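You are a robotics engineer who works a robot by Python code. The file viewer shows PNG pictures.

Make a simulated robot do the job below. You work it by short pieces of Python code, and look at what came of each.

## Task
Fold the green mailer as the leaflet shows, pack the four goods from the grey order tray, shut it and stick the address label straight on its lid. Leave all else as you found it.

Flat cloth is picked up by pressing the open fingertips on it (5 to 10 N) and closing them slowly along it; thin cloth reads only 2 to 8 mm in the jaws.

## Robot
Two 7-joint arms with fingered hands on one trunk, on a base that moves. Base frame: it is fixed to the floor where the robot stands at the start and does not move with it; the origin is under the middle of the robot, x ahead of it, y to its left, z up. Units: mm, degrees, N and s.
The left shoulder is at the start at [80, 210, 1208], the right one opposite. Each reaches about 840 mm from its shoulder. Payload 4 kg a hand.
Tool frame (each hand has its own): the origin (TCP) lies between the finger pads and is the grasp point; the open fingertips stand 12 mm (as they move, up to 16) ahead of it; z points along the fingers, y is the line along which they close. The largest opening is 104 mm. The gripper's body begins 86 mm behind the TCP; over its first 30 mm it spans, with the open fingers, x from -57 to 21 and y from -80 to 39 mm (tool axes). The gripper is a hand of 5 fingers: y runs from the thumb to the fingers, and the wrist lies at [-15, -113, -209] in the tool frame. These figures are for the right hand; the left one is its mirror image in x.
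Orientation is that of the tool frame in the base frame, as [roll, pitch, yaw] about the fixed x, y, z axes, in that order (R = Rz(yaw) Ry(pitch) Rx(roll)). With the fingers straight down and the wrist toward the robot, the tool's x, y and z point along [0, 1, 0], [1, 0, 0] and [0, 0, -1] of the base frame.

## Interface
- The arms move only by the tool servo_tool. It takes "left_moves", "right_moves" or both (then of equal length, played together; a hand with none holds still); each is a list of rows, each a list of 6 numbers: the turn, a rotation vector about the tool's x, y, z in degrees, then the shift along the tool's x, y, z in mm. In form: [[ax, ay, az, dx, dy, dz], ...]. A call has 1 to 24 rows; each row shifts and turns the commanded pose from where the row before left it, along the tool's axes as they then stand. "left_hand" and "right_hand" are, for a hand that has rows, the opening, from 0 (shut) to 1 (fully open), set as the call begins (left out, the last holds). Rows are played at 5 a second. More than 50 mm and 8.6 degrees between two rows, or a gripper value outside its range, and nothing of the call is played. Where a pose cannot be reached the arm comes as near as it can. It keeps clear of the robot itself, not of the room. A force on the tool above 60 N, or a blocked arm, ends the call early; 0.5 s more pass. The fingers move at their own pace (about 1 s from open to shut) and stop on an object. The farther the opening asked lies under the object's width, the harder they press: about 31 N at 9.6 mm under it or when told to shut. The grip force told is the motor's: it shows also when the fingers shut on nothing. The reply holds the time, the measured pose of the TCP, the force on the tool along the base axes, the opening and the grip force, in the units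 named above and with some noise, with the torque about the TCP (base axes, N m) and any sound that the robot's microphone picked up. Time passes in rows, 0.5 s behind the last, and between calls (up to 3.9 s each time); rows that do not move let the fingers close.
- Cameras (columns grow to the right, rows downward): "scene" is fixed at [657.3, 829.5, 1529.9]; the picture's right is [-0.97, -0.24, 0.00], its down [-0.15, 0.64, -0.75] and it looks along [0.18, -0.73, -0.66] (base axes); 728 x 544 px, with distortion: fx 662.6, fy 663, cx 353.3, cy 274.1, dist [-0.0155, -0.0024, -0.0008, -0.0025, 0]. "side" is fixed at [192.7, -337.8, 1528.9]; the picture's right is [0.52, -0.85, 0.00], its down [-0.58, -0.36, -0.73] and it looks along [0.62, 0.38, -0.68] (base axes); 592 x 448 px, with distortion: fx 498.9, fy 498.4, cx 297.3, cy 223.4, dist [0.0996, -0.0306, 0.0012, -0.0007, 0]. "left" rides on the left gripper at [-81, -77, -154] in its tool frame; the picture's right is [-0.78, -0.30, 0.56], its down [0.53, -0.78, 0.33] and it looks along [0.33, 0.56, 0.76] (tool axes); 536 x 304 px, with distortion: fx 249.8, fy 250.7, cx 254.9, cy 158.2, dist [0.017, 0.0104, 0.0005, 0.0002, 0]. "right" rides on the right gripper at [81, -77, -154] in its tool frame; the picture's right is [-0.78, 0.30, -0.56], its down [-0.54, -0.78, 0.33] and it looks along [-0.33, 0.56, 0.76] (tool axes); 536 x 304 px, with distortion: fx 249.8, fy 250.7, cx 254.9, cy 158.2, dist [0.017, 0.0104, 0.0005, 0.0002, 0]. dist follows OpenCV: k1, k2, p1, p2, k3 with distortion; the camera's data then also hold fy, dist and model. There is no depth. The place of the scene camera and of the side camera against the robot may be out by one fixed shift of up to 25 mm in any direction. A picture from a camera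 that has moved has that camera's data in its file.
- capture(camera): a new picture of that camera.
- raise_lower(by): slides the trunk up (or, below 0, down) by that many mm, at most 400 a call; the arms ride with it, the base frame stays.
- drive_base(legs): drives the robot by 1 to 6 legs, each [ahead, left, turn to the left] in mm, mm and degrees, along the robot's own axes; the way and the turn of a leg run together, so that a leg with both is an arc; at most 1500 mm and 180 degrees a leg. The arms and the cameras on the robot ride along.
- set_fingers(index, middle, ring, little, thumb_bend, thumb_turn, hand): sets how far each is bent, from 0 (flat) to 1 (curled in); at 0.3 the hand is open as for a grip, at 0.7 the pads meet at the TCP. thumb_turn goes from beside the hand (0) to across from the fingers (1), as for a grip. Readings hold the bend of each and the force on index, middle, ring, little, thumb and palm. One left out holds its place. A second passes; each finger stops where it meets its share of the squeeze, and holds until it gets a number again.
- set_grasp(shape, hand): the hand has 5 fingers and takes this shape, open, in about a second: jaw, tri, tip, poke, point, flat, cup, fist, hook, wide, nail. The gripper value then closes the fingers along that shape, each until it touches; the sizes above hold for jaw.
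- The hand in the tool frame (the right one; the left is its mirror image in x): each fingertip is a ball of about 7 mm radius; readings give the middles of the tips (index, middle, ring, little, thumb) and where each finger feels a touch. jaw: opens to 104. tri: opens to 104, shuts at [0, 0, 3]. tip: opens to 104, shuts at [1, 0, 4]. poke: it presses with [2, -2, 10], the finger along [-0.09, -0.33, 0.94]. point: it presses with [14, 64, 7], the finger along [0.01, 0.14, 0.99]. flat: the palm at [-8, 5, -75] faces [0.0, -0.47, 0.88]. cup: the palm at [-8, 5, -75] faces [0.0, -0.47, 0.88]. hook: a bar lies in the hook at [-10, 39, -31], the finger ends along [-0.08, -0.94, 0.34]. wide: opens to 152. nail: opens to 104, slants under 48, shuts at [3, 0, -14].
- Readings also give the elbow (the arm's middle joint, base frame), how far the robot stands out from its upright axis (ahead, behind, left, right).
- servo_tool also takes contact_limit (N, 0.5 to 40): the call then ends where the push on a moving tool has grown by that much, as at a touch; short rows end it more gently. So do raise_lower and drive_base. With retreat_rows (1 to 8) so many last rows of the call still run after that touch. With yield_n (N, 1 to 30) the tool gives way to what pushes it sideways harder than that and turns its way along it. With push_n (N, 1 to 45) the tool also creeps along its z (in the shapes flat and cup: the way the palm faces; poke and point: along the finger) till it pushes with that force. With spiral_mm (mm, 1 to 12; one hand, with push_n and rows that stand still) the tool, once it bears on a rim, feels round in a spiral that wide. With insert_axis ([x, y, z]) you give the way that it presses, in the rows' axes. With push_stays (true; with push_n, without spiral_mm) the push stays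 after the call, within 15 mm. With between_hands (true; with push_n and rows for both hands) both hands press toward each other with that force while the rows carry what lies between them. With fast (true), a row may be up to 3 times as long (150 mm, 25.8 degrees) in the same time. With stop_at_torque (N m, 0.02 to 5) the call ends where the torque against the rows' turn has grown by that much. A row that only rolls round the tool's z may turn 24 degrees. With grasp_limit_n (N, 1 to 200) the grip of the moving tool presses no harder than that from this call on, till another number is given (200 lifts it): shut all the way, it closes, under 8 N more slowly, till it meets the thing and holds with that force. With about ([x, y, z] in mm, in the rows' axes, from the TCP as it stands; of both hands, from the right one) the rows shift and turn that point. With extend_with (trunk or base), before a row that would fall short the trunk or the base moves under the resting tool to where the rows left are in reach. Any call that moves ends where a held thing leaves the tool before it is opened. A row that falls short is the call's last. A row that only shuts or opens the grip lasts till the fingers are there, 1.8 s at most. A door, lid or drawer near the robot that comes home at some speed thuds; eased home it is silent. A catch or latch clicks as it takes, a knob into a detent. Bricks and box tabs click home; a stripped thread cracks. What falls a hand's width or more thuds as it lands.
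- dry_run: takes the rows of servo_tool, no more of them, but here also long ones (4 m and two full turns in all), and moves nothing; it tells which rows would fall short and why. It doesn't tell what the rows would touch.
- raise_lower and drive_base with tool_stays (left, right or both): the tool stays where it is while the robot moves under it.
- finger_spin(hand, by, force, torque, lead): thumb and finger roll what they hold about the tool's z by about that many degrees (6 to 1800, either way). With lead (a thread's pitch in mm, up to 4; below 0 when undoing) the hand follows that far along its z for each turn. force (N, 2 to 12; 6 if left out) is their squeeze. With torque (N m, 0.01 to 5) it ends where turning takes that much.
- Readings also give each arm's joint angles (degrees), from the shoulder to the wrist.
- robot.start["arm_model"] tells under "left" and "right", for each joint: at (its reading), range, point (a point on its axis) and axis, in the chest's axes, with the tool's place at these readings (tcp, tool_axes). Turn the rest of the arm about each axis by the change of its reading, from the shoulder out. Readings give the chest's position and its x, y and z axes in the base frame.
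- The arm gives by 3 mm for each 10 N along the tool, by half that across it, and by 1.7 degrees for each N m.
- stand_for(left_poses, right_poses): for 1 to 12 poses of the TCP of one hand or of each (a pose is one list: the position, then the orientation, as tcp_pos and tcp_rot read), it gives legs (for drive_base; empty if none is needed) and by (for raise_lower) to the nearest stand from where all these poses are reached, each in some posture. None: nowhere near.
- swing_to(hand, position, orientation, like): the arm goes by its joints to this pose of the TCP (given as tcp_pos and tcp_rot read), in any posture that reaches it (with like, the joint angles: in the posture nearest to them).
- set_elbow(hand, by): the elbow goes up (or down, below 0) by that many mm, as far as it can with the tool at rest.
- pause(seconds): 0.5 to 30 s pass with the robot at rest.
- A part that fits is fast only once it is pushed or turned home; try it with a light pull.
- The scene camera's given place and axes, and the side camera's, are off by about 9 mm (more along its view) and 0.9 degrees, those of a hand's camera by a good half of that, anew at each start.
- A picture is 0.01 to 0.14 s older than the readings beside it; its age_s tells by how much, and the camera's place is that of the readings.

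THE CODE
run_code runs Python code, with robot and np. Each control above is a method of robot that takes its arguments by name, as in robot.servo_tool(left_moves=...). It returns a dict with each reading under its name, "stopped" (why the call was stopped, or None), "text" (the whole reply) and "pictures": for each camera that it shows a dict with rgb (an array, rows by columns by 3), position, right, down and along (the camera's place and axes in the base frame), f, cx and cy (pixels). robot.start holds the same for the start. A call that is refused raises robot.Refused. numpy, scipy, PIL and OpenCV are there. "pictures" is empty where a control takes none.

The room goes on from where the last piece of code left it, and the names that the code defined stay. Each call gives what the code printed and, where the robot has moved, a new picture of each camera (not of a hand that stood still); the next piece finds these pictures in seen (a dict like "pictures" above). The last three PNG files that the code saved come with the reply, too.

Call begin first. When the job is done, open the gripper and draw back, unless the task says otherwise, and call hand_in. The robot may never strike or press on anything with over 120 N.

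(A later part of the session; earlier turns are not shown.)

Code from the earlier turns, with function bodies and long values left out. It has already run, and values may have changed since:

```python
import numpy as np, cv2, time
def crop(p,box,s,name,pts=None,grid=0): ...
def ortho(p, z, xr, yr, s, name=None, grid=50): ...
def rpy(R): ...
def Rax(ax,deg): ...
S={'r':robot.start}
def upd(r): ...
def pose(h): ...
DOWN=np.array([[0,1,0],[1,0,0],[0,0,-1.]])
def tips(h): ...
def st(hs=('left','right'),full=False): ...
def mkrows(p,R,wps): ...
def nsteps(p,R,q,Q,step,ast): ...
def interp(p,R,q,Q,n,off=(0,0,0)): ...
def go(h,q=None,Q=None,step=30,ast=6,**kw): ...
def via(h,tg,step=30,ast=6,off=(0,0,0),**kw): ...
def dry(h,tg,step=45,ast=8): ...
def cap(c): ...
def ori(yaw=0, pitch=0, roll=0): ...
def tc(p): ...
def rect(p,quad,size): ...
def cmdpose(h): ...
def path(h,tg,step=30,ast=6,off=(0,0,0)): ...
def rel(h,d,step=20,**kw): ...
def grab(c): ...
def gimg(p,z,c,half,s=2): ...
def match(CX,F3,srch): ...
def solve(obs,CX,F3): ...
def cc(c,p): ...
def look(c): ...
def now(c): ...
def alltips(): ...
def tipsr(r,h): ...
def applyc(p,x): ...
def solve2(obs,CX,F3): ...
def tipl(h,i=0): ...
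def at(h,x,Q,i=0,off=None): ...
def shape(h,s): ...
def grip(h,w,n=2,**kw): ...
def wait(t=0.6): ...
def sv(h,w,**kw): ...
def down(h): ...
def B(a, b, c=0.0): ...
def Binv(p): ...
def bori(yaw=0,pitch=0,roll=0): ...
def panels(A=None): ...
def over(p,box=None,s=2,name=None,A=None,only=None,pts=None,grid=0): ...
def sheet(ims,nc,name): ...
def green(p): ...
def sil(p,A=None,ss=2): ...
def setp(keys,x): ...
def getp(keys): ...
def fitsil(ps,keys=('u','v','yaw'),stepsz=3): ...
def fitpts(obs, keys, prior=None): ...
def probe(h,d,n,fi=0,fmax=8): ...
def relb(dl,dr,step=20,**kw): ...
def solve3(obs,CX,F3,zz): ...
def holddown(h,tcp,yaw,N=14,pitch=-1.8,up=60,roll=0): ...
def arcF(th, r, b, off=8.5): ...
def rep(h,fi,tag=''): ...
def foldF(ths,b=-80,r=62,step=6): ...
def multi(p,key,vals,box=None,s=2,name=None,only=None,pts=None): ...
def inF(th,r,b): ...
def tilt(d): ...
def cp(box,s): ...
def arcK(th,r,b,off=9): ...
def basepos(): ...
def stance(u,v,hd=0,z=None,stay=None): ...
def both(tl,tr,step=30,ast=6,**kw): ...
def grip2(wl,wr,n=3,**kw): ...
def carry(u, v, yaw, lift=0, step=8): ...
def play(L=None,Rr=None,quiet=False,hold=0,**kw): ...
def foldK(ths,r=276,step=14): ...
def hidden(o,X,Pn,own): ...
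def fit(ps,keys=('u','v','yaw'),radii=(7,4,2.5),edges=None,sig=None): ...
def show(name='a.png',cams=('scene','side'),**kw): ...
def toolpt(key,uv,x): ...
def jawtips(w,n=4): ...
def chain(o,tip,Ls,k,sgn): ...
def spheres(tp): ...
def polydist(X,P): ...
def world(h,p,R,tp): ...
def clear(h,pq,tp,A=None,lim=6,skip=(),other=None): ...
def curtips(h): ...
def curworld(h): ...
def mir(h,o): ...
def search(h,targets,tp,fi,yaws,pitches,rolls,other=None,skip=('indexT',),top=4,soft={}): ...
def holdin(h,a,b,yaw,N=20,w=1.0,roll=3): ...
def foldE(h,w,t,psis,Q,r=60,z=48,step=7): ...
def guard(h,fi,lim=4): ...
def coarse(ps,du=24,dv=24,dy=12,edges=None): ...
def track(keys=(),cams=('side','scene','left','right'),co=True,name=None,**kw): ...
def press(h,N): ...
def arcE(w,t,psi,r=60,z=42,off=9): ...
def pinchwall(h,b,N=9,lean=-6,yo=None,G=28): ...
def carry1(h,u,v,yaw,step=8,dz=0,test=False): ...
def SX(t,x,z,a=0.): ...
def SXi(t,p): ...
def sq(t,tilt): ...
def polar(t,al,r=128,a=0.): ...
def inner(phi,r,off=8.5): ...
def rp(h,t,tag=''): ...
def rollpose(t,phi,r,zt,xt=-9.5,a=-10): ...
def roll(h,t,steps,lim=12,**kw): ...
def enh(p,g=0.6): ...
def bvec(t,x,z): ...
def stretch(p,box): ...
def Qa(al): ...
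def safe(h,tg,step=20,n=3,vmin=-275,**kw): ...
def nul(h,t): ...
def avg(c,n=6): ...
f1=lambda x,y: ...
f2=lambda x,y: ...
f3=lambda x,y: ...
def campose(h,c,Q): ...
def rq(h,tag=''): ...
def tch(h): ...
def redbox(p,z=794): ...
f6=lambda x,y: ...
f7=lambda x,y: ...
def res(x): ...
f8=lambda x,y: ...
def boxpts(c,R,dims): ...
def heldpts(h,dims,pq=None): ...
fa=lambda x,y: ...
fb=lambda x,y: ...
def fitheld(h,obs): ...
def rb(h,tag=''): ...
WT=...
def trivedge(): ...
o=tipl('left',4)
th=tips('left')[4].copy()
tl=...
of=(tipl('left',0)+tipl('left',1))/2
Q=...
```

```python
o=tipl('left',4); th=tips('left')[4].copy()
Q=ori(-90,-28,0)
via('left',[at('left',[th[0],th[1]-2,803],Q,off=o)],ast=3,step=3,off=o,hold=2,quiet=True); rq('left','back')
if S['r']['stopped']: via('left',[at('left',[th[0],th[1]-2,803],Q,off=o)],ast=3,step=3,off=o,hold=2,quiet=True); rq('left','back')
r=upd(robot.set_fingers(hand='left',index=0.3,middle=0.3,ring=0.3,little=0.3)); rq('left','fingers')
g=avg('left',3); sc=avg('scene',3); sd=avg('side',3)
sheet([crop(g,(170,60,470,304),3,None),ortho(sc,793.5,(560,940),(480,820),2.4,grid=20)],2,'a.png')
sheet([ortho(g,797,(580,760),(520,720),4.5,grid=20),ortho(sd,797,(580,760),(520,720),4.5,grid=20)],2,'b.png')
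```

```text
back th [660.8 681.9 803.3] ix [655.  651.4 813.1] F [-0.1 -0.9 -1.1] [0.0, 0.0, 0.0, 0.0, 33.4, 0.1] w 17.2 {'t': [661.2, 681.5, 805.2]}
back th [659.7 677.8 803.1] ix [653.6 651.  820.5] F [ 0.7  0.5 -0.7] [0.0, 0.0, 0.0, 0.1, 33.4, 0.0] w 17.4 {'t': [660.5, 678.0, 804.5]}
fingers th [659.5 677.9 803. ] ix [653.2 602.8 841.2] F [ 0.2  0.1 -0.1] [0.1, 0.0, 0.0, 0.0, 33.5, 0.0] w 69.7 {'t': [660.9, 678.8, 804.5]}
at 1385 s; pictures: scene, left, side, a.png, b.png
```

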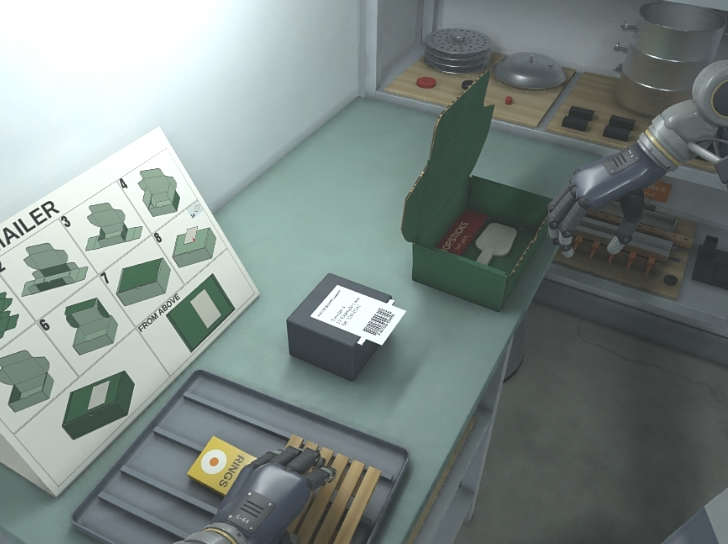

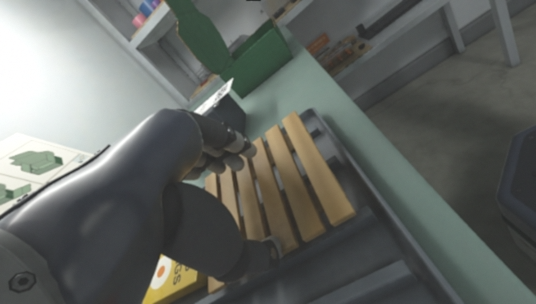

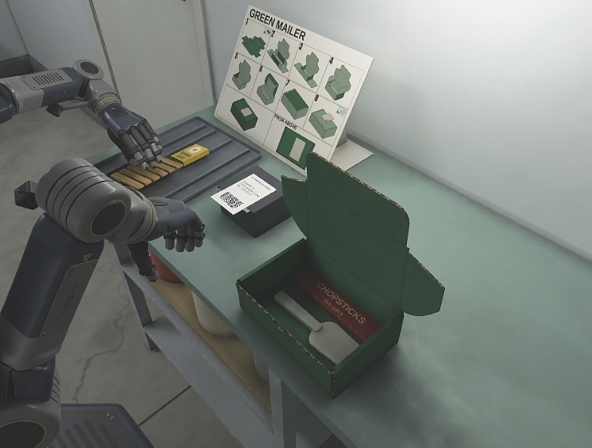

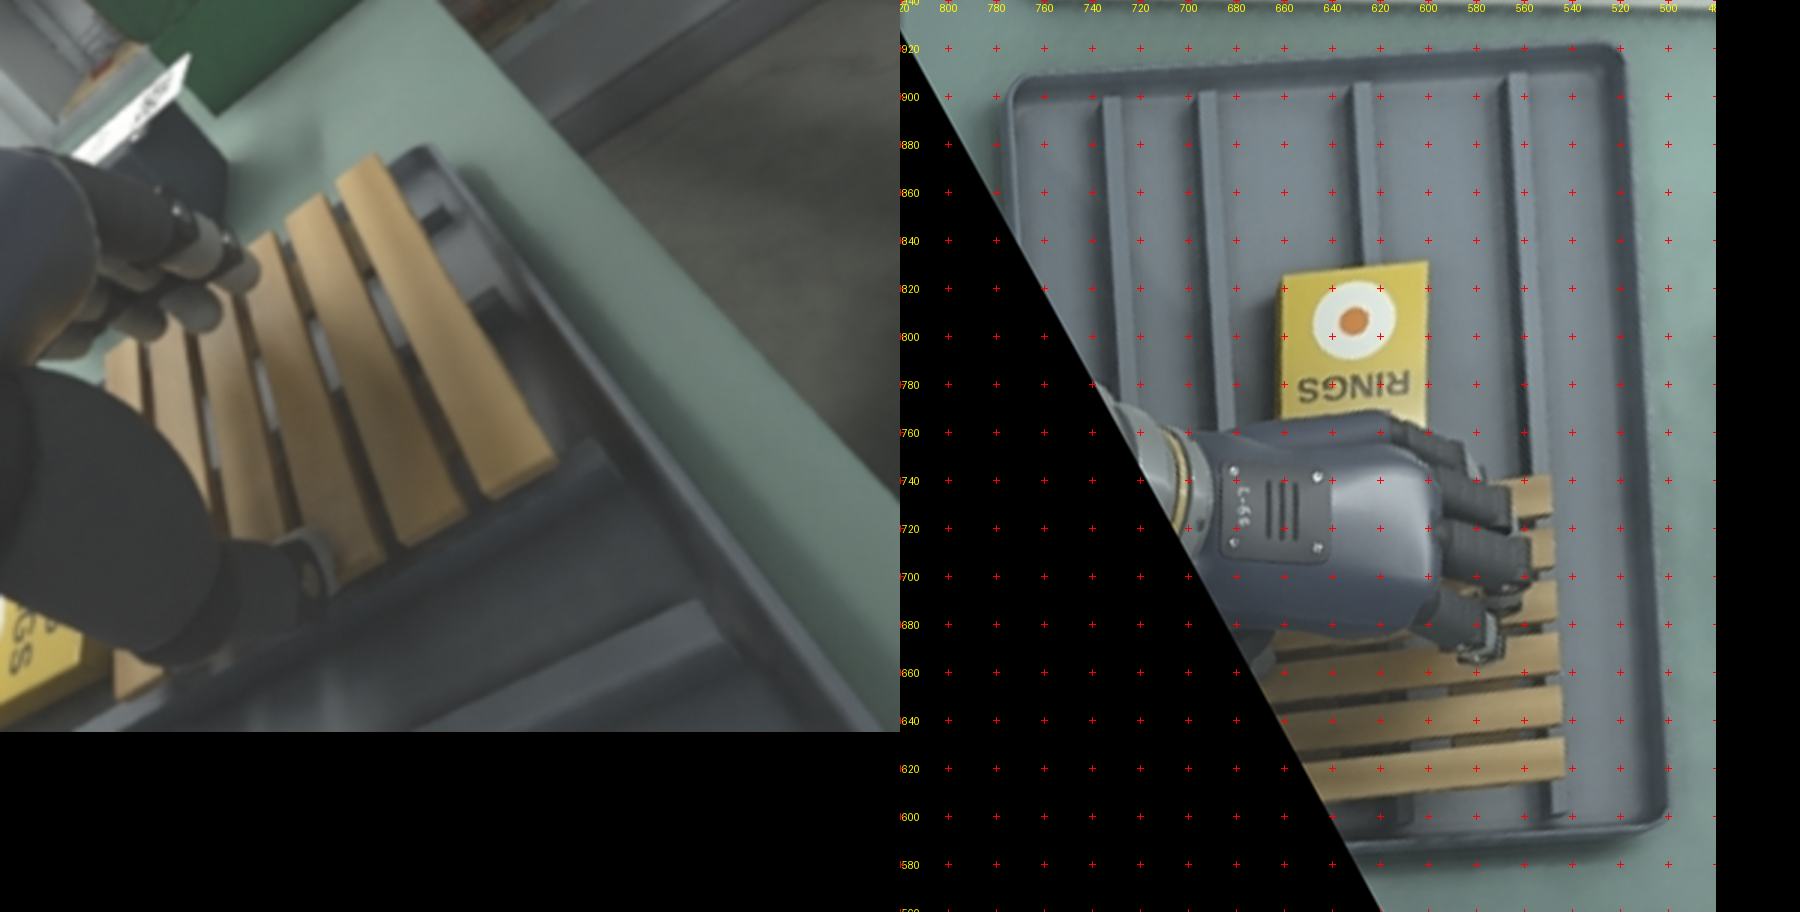

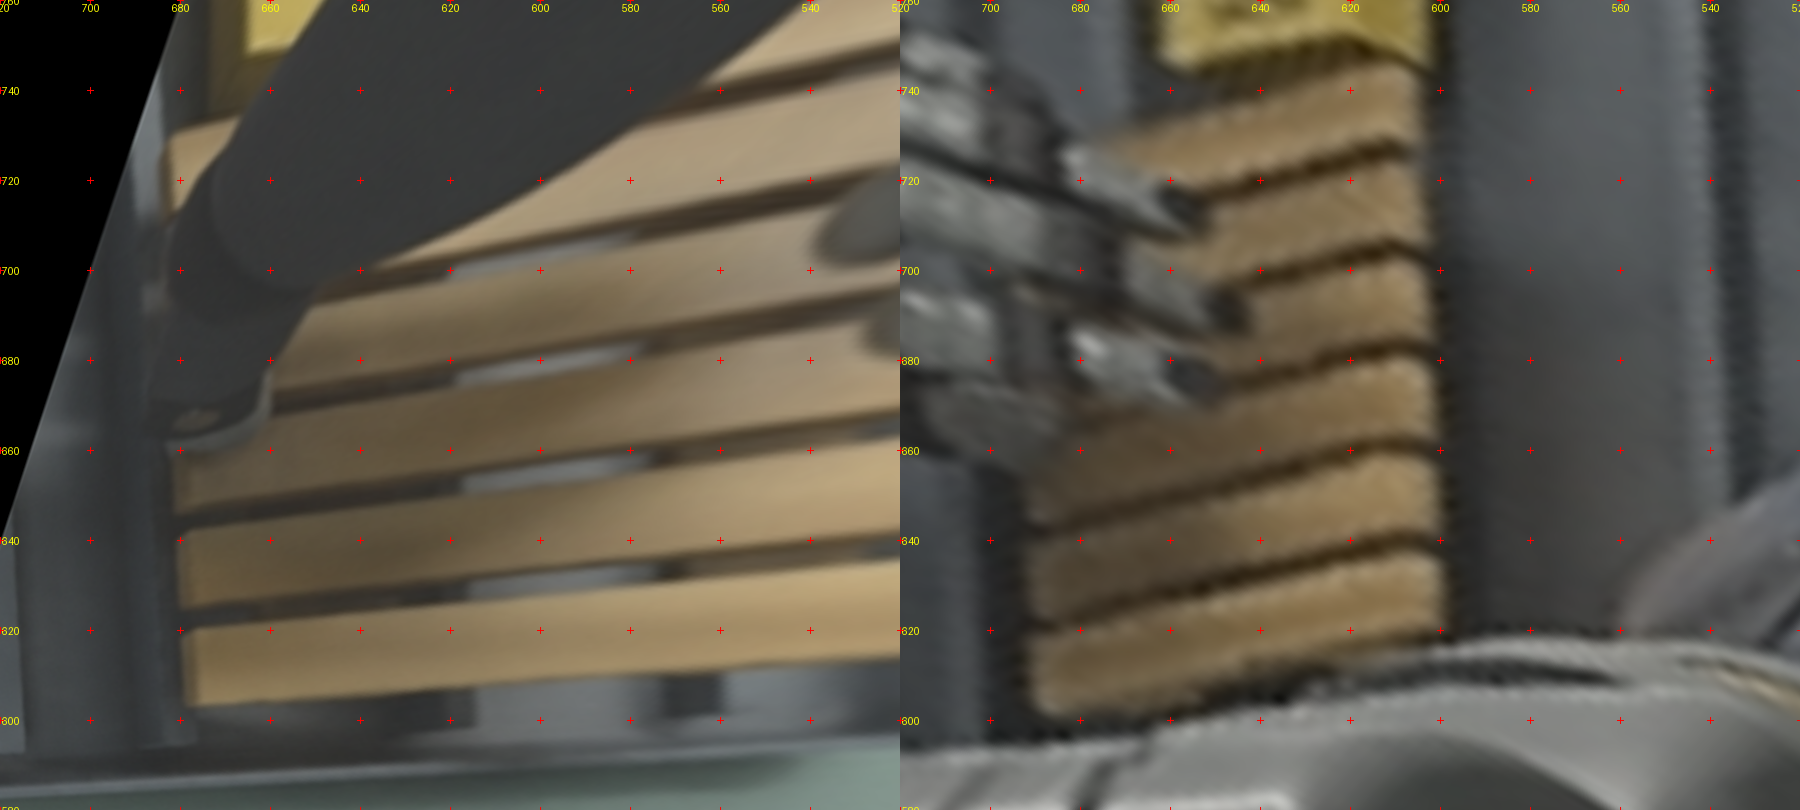

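```python
r=upd(robot.set_fingers(hand='left',index=0.97,middle=0.97,ring=0.97,little=0.97)); rq('left','curled'); print(r['left_bend'])
wait(0.6); print(S['r']['left_bend'])
o=tipl('left',4); th=tips('left')[4].copy()
via('left',[at('left',[th[0],th[1],835],pose('left')[1],off=o)],step=5,hold=2,quiet=True); rq('left','up')
g=avg('left',3); sc=avg('scene',3); sd=avg('side',3)
sheet([crop(g,(170,60,470,304),3,None,grid=20),crop(sd,(90,110,210,215),8,None,grid=10)],2,'a.png'); crop(sc,(220,400,420,544),6,'b.png',grid=20)
```

```text
curled th [659.6 678.  803. ] ix [653.2 656.1 820.2] F [ 0.7  0.5 -0.6] [0.1, 0.0, 0.0, 0.1, 33.5, 0.0] w 13.8 {'t': [660.9, 677.7, 803.7]}
[0.74, 0.77, 0.74, 0.75, 0.57, 1.0]
[0.8, 0.9, 0.86, 0.82, 0.58, 1.0]
up th [659.7 679.8 835.2] ix [653.7 688.5 892.8] F [ 0.2 -0.1 -0.3] [0.1, 0.0, 0.0, 0.1, 33.5, 0.0] w 42.6 {'t': [659.9, 681.2, 836.4]}
at 1389 s; pictures: scene, left, side, a.png, b.png
```

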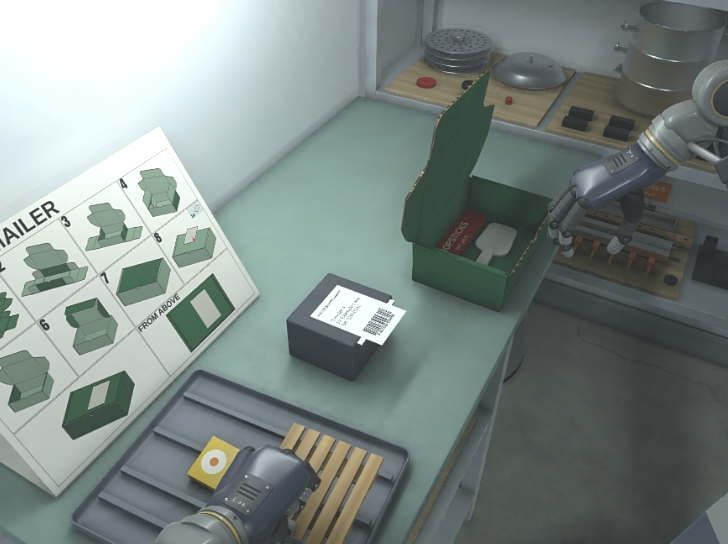

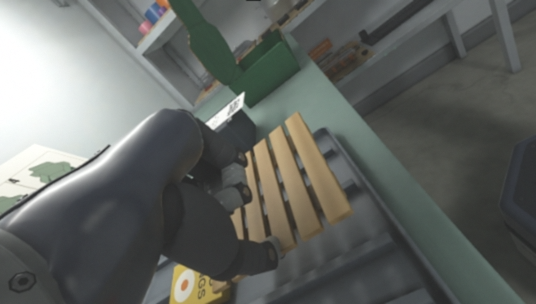

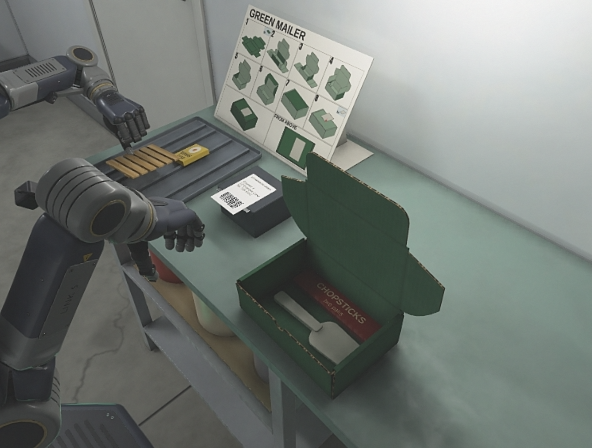

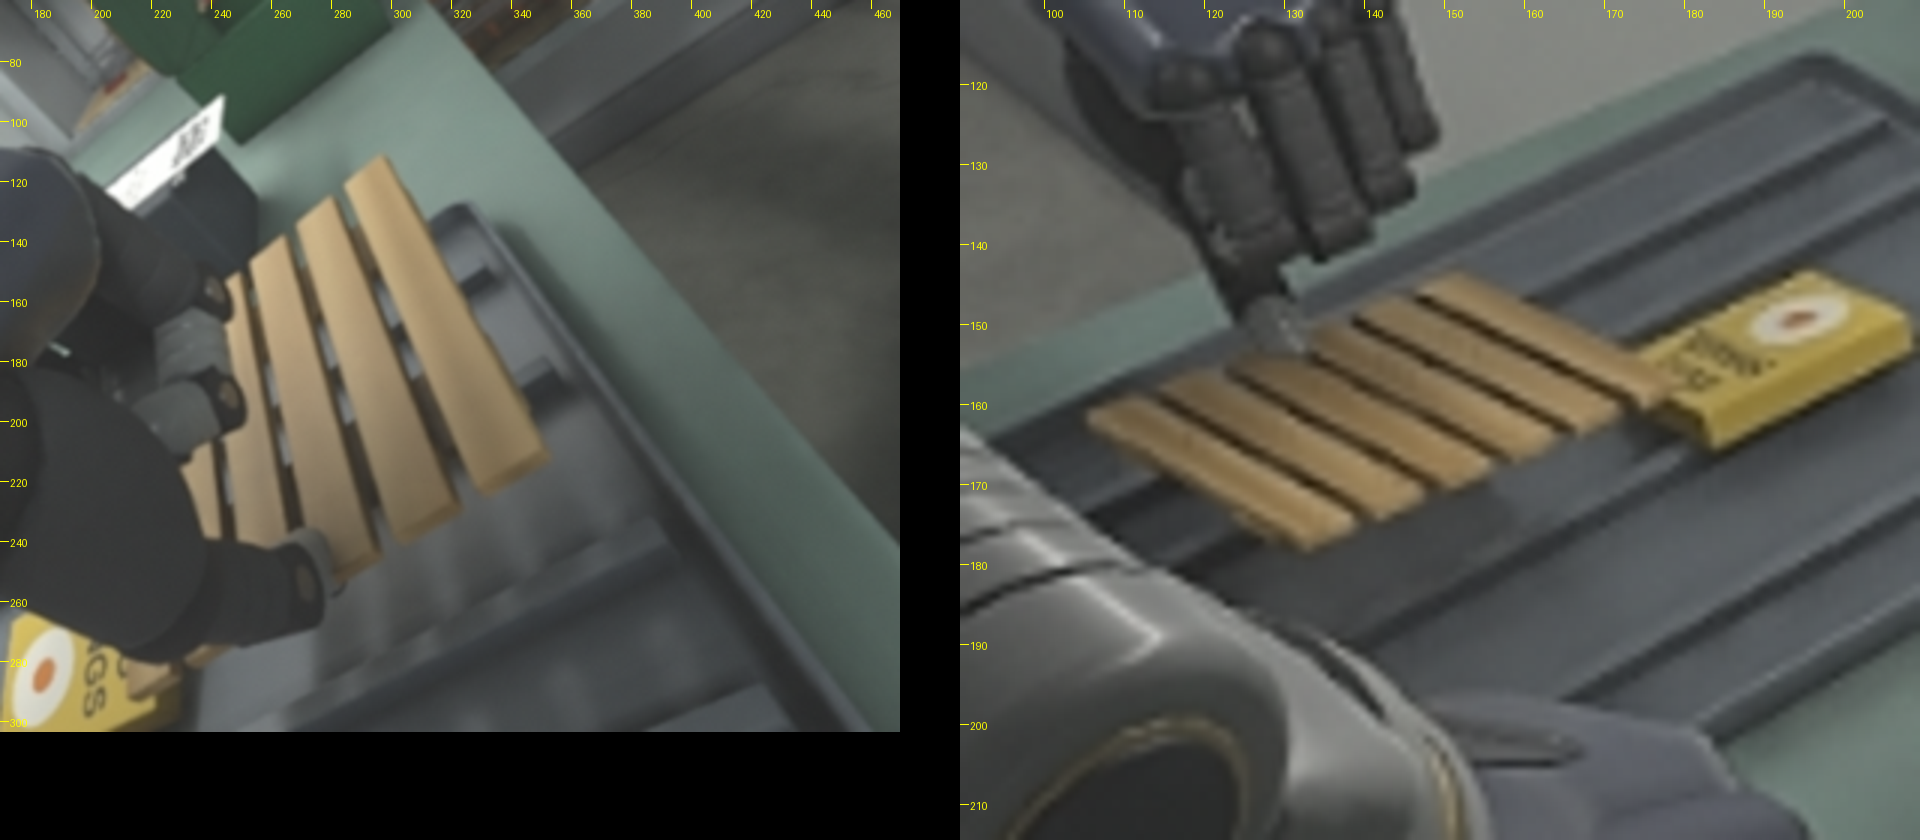

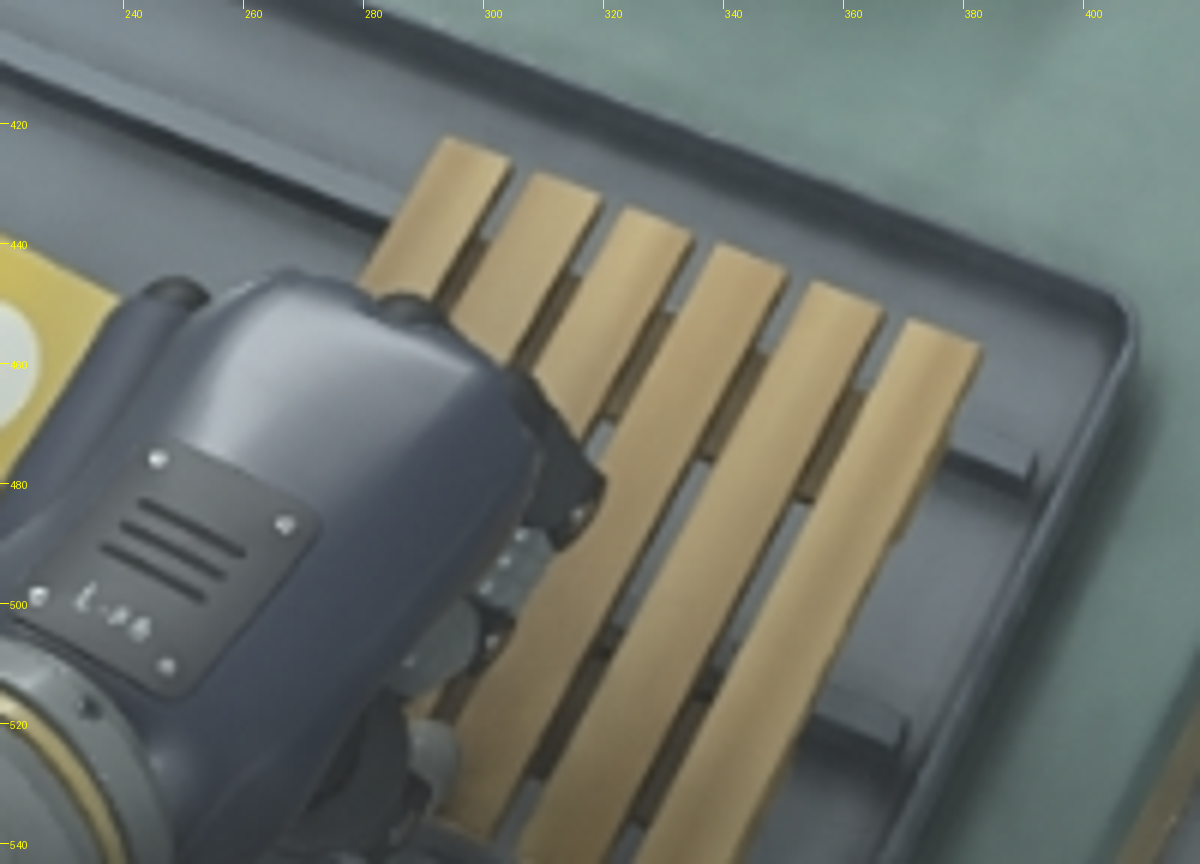

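```python
fa=lambda x,y:(sc,(220+x/6-.5,400+y/6-.5)); fl=lambda x,y:(g,(170+x/3-.5,60+y/3-.5)); fb=lambda x,y:(sd,(90+(x-960)/8-.5,110+y/8-.5))
p,R=pose('left'); HELD={'c':R.T@(np.array([662,625,848.])-p),'R':R.T@Rax('x',-12)}
fitheld('left',[(fa(443,136),(60,-60,0)),(fa(981,345),(-60,-60,0)),(fl(385,154),(-60,-60,0)),(fl(540,445),(-60,60,0)),(fb(1088,411),(-60,60,0)),(fb(1455,270),(60,60,0)),(fb(1672,378),(60,-60,0)),(fb(1305,537),(-60,-60,0))])
Rt=R@HELD['R']; ct=p+R@HELD['c']; print(ct,rpy(Rt),'thumb in trivet',(tips('left')[4]-ct)@Rt)
Ql=Rax('z',0)@HELD['R'].T; pl=at('left',(662,620,835),Ql,off=HELD['c']); print(rpy(Ql@DOWN.T))
oth=world('left',*pl,curtips('left'))
Qr=ori(0,0,0)
for dv in (-22,-28,-34):
    print(dv,clear('right',(np.array([662,620+dv,830.]),Qr),WT[0.93],lim=25,other=oth))
print(dry('right',[((560,480,950),Qr),((662,560,900),Qr),((662,590,830),Qr)]))
```

```text
held fit [ 0.4 -1.9  0.6  3.   3.4  1.7] res [ 0.1  0.2 -0.   0.9 -0.5 -0.6  0.7 -0.2  0.  -0.5  1.  -0.9  2.3 -0.2  0.2  0. ]
[662.4 626.5 846.6] [-9.   3.6  1.1] thumb in trivet [-1.  54.6 -3. ]
[  3.8 -18.7 -92.9]
-22 {'index-other': 10, 'thumb-other': 14, 'palm-other': 1, 'wrist-other': 21}
-28 {'index-other': 15, 'thumb-other': 19, 'palm-other': 7}
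-34 {'index-other': 21, 'thumb-other': 25, 'palm-other': 13}
every row is in reach
right fingertips at the last pose, as now bent (base frame): [[824.0, 395.0, 826.0], [819.0, 379.0, 826.0], [815.0, 362.0, 830.0], [813.0, 347.0, 842.0], [762.0, 406.0, 827.0]]
at 1389 s; pictures: scene, side
```

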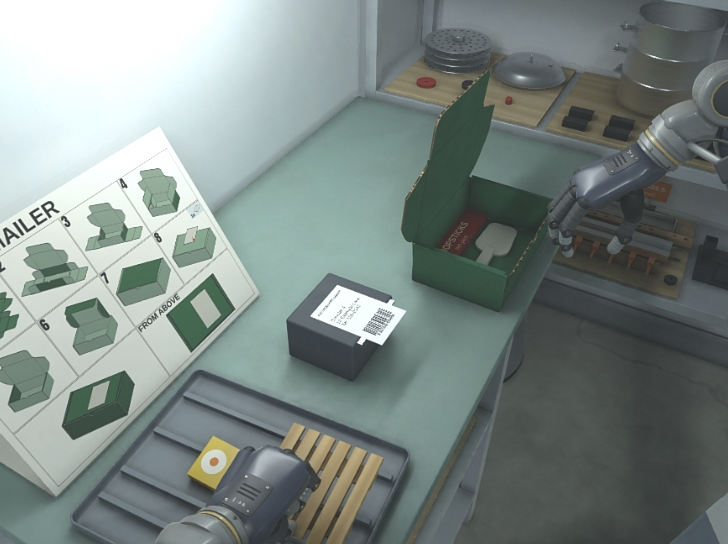

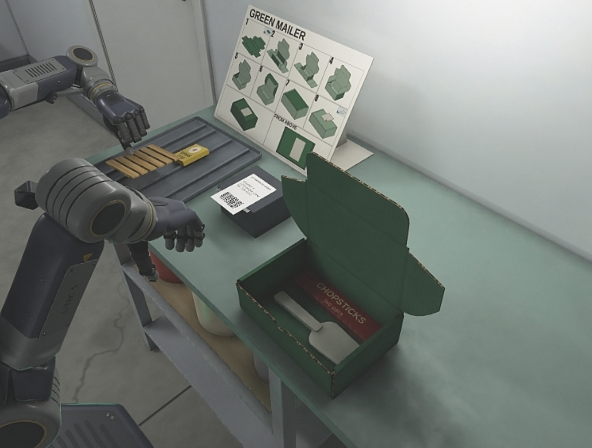

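```python
via('left',[pl],ast=2,step=3,off=HELD['c'],hold=1,quiet=True); rq('left','level')
shape('right','wide'); grip('right',0.92,3,grasp_limit_n=200)
via('right',[((520,420,970),ori(15,0,0)),((640,540,930),Qr),((662,585,890),Qr)],step=22,hold=1); st('right',True)
p,R=pose('left'); TC=lambda:(pose('left')[0]+pose('left')[1]@HELD['c'],pose('left')[1]@HELD['R'])
ct,Rt=TC(); X=np.array([ct+Rt@[i,j,0] for i in (-60,60) for j in (-60,60)]); print(ct,rpy(Rt))
sheet([crop(look('right'),(0,0,536,304),1.8,None,pts=X),crop(look('left'),(0,0,536,304),1.8,None,pts=X)],2,'a.png')
```

```text
level th [660.7 674.4 832.4] ix [651.1 671.5 892. ] F [-0.3  1.5 -0.5] [0.0, 0.1, 0.1, 0.0, 33.5, 0.1] w 45.7 {'t': [662.2, 675.7, 833.4]}
R p [662.7 584.2 889.8] rot [-0.2 -0.1  0.1] F [-0.7 -0.4  0. ] w 142.1 ff [0.1, 0.0, 0.0, 0.1, 0.0, 0.0]
   j [-25.0, 52.7, -47.1, 62.3, 2.5, -85.8, 64.4] elbow [ 440.8  297.7 1025.8] 
   tips [[739.8, 590.1, 898.9], [740.0, 573.5, 897.8], [741.5, 556.6, 902.6], [734.8, 540.4, 920.8], [584.2, 584.3, 898.3]]
[662.  620.4 835.6] [-0.1  0.   0.3]
at 1398 s; pictures: scene, right, left, side, a.png
```

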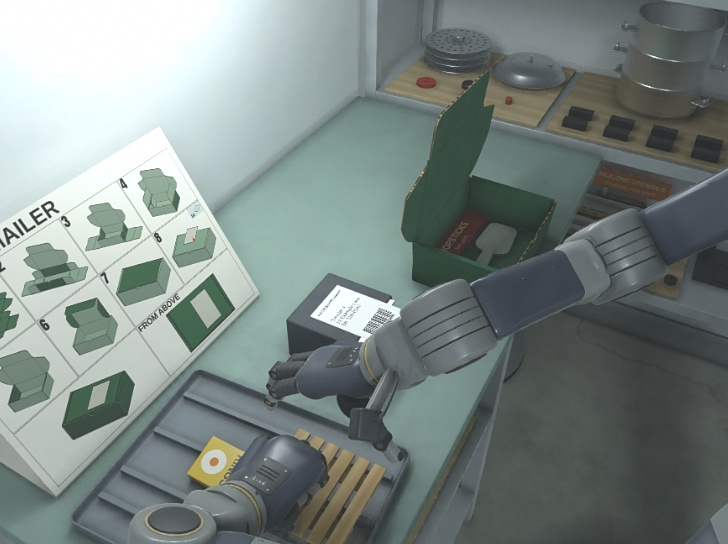

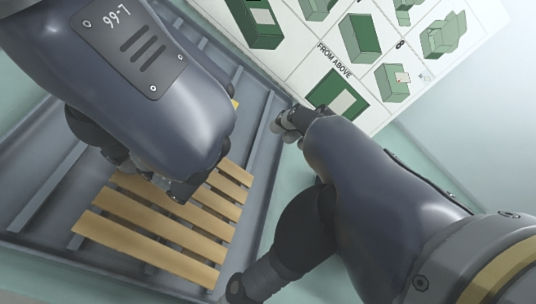

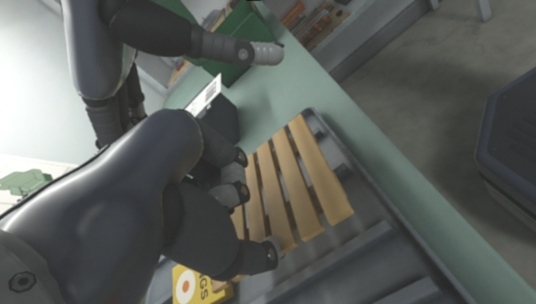

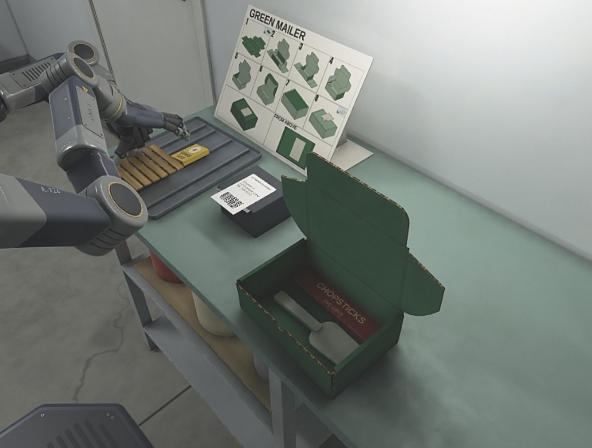

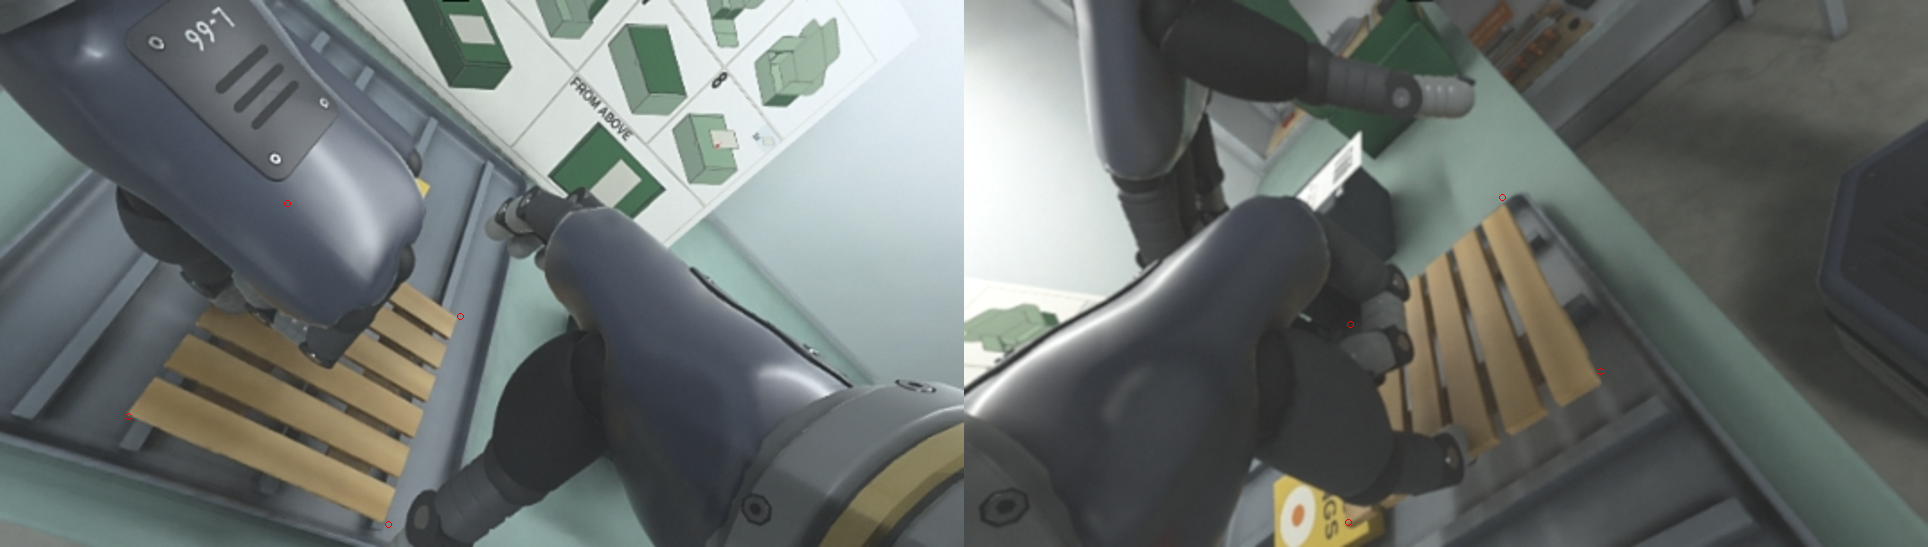

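```python
gr=avg('right',3); g=avg('left',3); sc=avg('scene',3)
sheet([crop(gr,(50,140,280,304),4.2,None,grid=20),crop(g,(190,90,420,304),4.2,None,grid=20)],2,'a.png'); crop(sc,(270,410,420,544),6,'b.png',grid=20)
```

```text
at 1398 s; pictures: a.png, b.png
```

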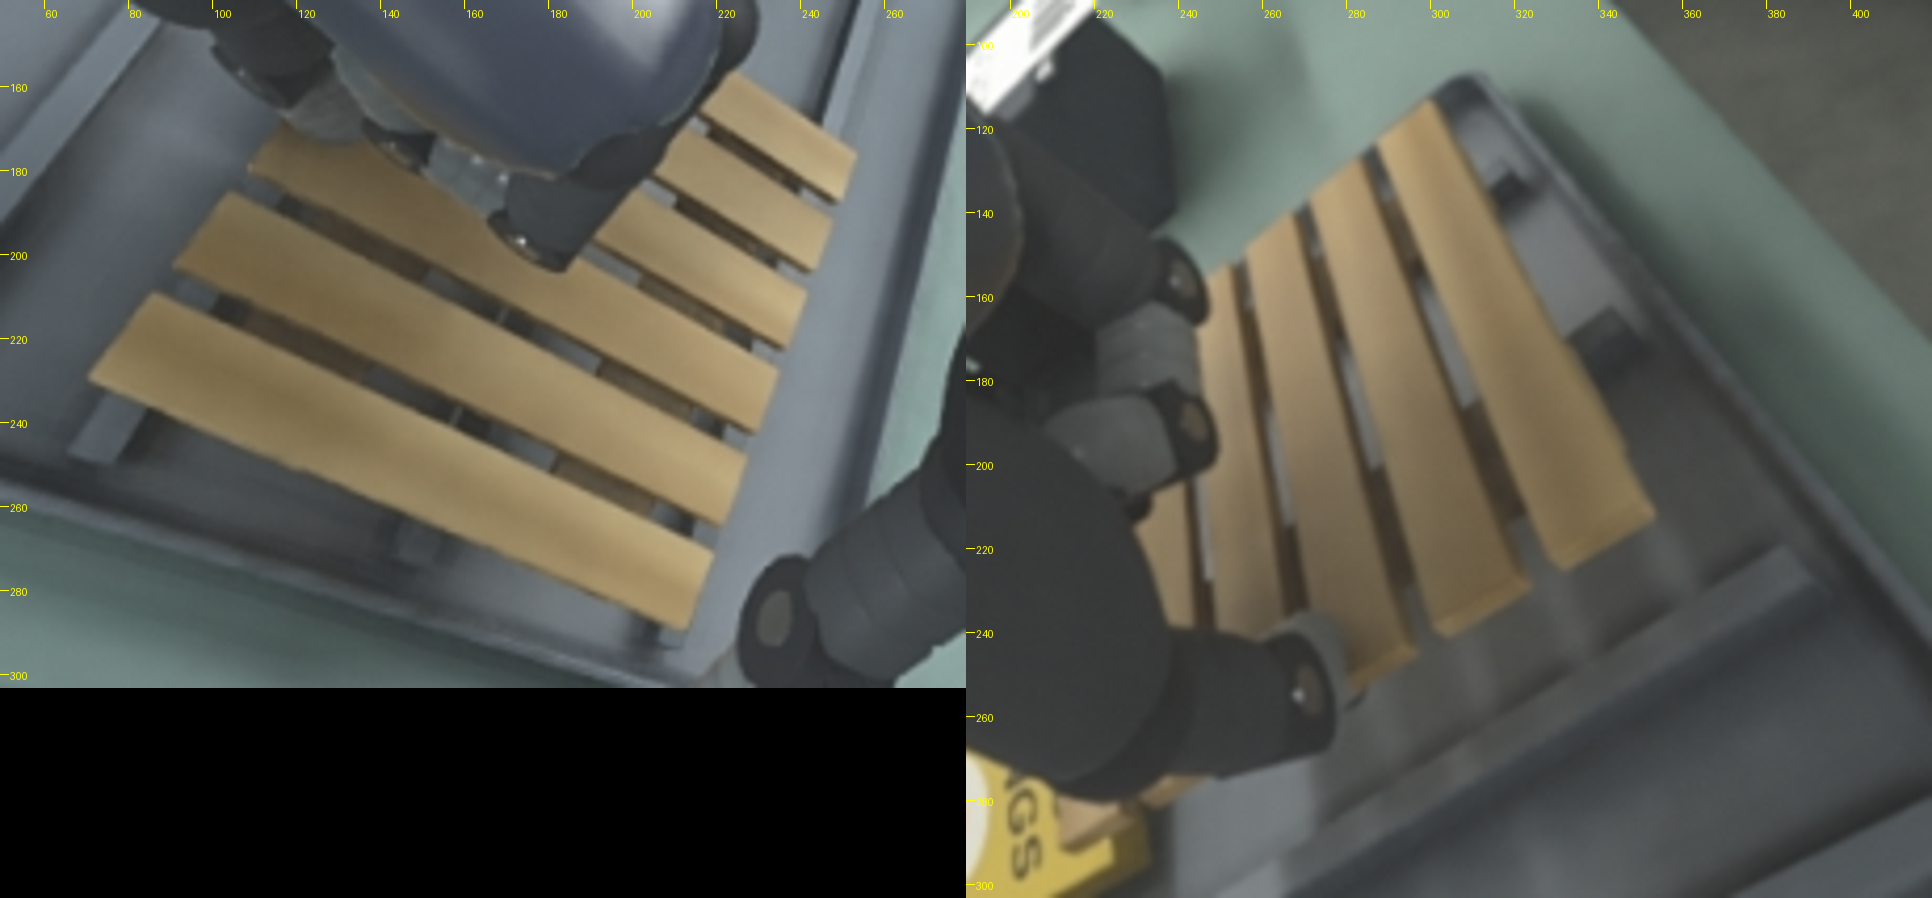

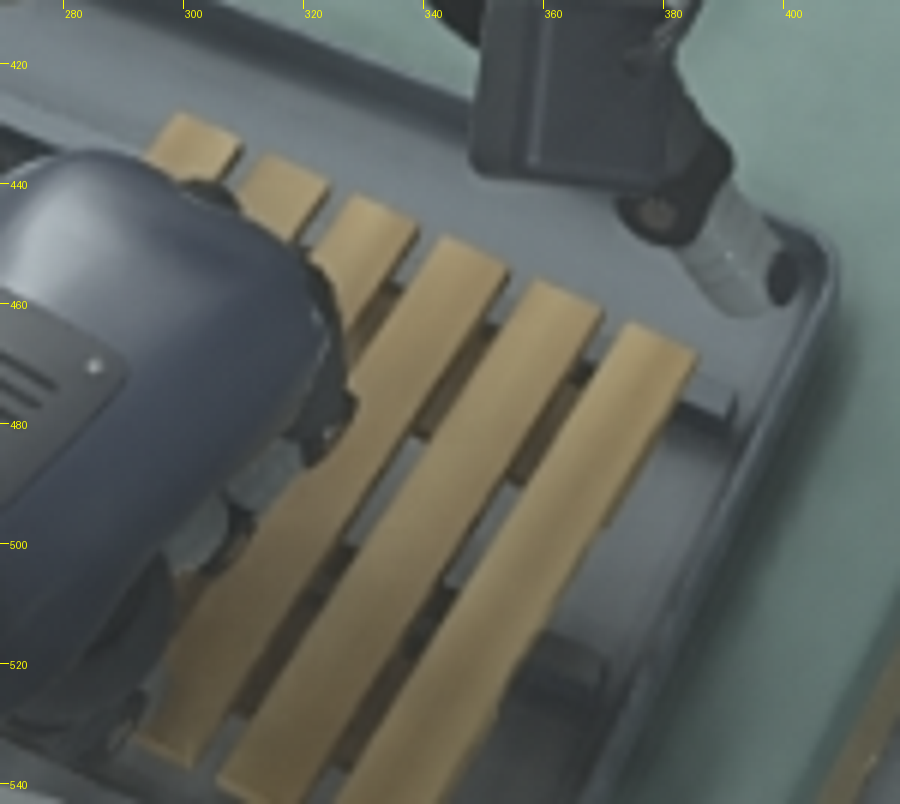

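```python
fr=lambda x,y:(gr,(50+x/4.2-.5,140+y/4.2-.5)); fl=lambda x,y:(g,(190+(x-966)/4.2-.5,90+y/4.2-.5)); fa=lambda x,y:(sc,(270+x/6-.5,410+y/6-.5))
fitheld('left',[(fr(88,376),(-60,60,0)),(fr(688,627),(-60,-60,0)),(fr(857,153),(60,-60,0)),(fl(1432,99),(-60,-60,0)),(fl(1646,500),(-60,60,0)),(fl(1058,836),(60,60,0)),(fa(180,112),(60,-60,0)),(fa(696,352),(-60,-60,0))])
ct,Rt=TC(); print(ct,rpy(Rt))
Qr=Rt@DOWN; tcp=ct+Rt@[0,-26,-3.3]; print(tcp,clear('right',(tcp,Qr),WT[0.93],lim=15,other=curworld('left')))
via('right',[(tcp+[0,-4,25],Qr),(tcp,Qr)],step=8,hold=2); rq('right'); rq('left')
grip('right',0.84,3); rq('right','near'); print((tips('right')-ct)@Rt)
sheet([crop(look('right'),(50,60,400,304),2.7,None),crop(look('left'),(150,40,450,304),2.7,None)],2,'a.png')
```

```text
held fit [ 0.8 -0.8  1.6  1.8 -0.4 -0.4] res [ 1.1 -0.3 -0.4  1.   0.7  0.2  0.7 -0.6  0.1 -0.6 -0.1  1.6 -0.8 -0.3 -0.1  0.7]
[663.  620.6 833.8] [ 1.7 -0.4 -0.2]
[662.9 594.7 829.8] {'palm-other': 7}
 th [584.1 595.6 839.2] ix [739.9 600.  840.3] F [-0.4  0.2 -0.3] [0.0, 0.1, 0.0, 0.0, 0.0, 0.0] w 142.1 {}
 th [663.  675.2 831.7] ix [653.5 672.3 891.3] F [ 0.1 -0.5 -1. ] [0.0, 0.0, 0.0, 0.0, 33.6, 0.0] w 45.7 {'t': [663.8, 675.9, 832.7]}
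near th [591.5 595.9 835.9] ix [733.2 599.8 835.3] F [-0.5 -0.3  0.4] [0.1, 0.0, 0.1, 0.0, 0.0, 0.1] w 126.5 {}
[[ 70.3 -20.5   1.6]
 [ 71.  -36.4   0.5]
 [ 71.1 -54.3   5.1]
 [ 68.1 -68.8  24.5]
 [-71.4 -24.8   3.2]]
at 1402 s; pictures: scene, right, side, a.png
```

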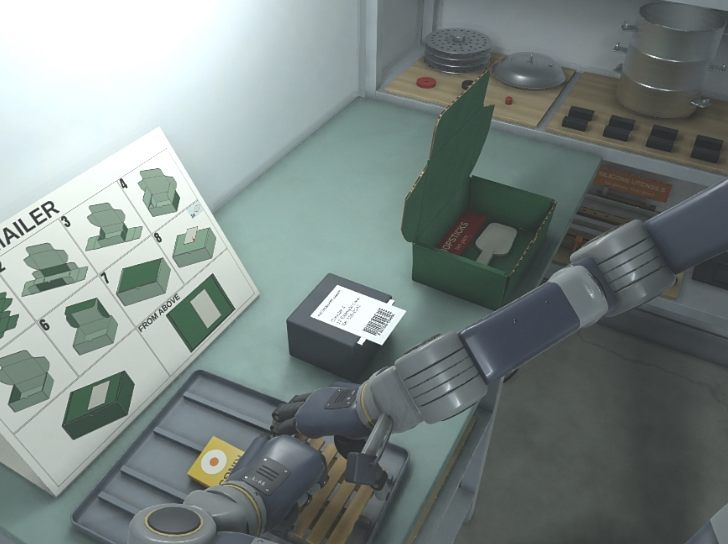

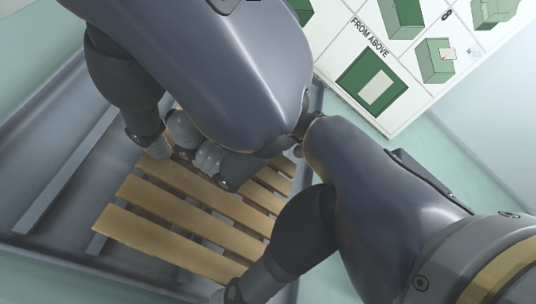

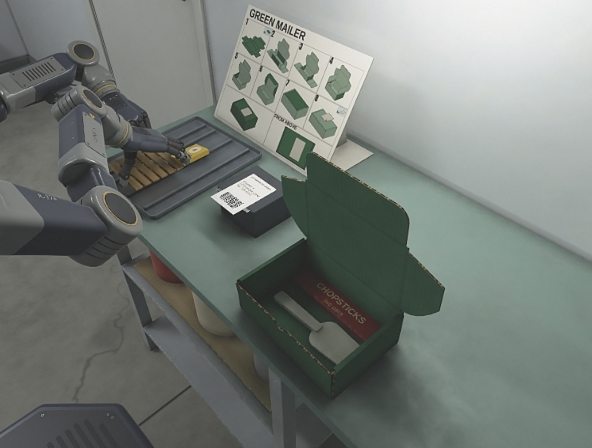

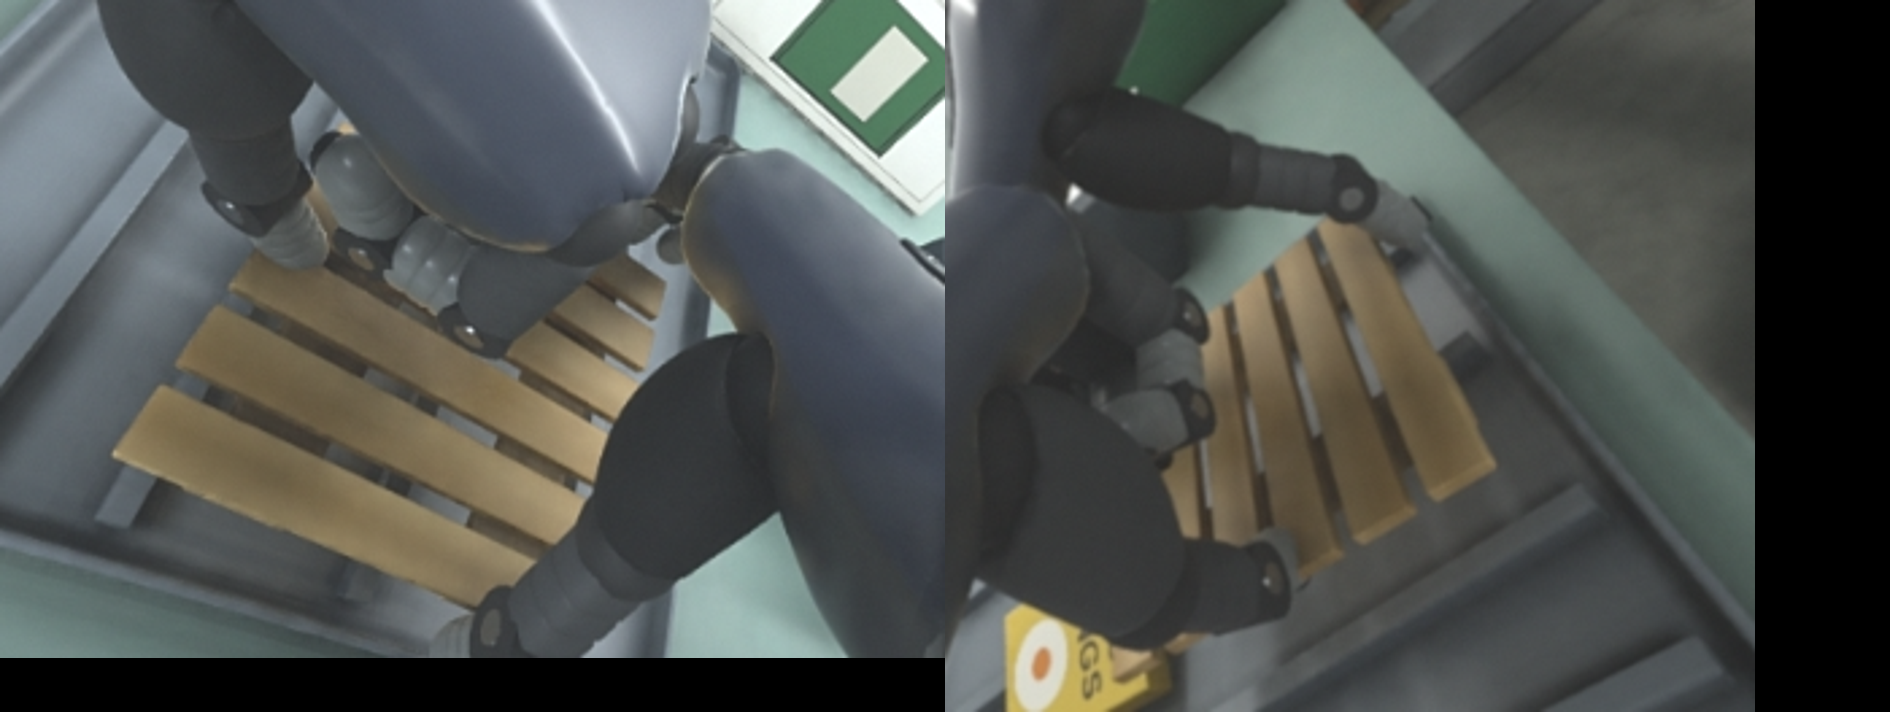

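```python
rel('right',(0,0,-2),hold=2)
grip('right',0.77,3); rq('right','touch'); rq('left'); print((tips('right')-ct)@Rt)
grip('right',0.69,5,grasp_limit_n=28); rq('right','shut'); rq('left'); print((tips('right')-ct)@Rt)
```

```text
touch th [598.1 595.9 828.7] ix [729.4 601.9 830.8] F [-0.4 -1.6 -0.5] [4.6, 2.7, 2.6, 0.0, 10.5, 0.1] w 118.2 {'i': [724.4, 601.6, 830.6], 'm': [723.3, 585.3, 827.6], 'r': [723.6, 567.3, 829.6], 't': [604.4, 595.9, 830.1]}
 th [664.7 674.7 831.2] ix [653.7 672.4 891.2] F [ 0.3 -0.  -1.3] [0.0, 0.0, 0.0, 0.0, 33.8, 0.0] w 46.1 {'t': [665.4, 676.6, 832.2]}
[[ 66.4 -18.6  -2.9]
 [ 66.3 -36.9  -5. ]
 [ 66.6 -53.3  -2.7]
 [ 57.6 -67.9  14.3]
 [-64.8 -25.   -4. ]]
shut th [600.2 596.1 827.4] ix [727.9 600.  828.9] F [-2.1 -0.4  0. ] [14.3, 9.8, 3.9, 0.0, 28.8, 0.1] w 113.2 {'i': [725.2, 600.8, 828.7], 'm': [724.6, 584.2, 826.6], 'r': [724.9, 568.0, 826.4], 't': [605.5, 594.8, 826.7]}
 th [664.5 675.  832.5] ix [653.7 672.4 891.4] F [ 0.9  1.  -0.1] [0.0, 0.0, 0.0, 0.1, 34.0, 0.1] w 46.1 {'t': [664.4, 676.6, 832.9]}
[[ 65.  -20.5  -4.8]
 [ 65.9 -35.3  -6.6]
 [ 65.4 -52.4  -2.7]
 [ 56.5 -68.4  12.8]
 [-62.7 -24.8  -5.3]]
at 1406 s; pictures: scene, right, side
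```

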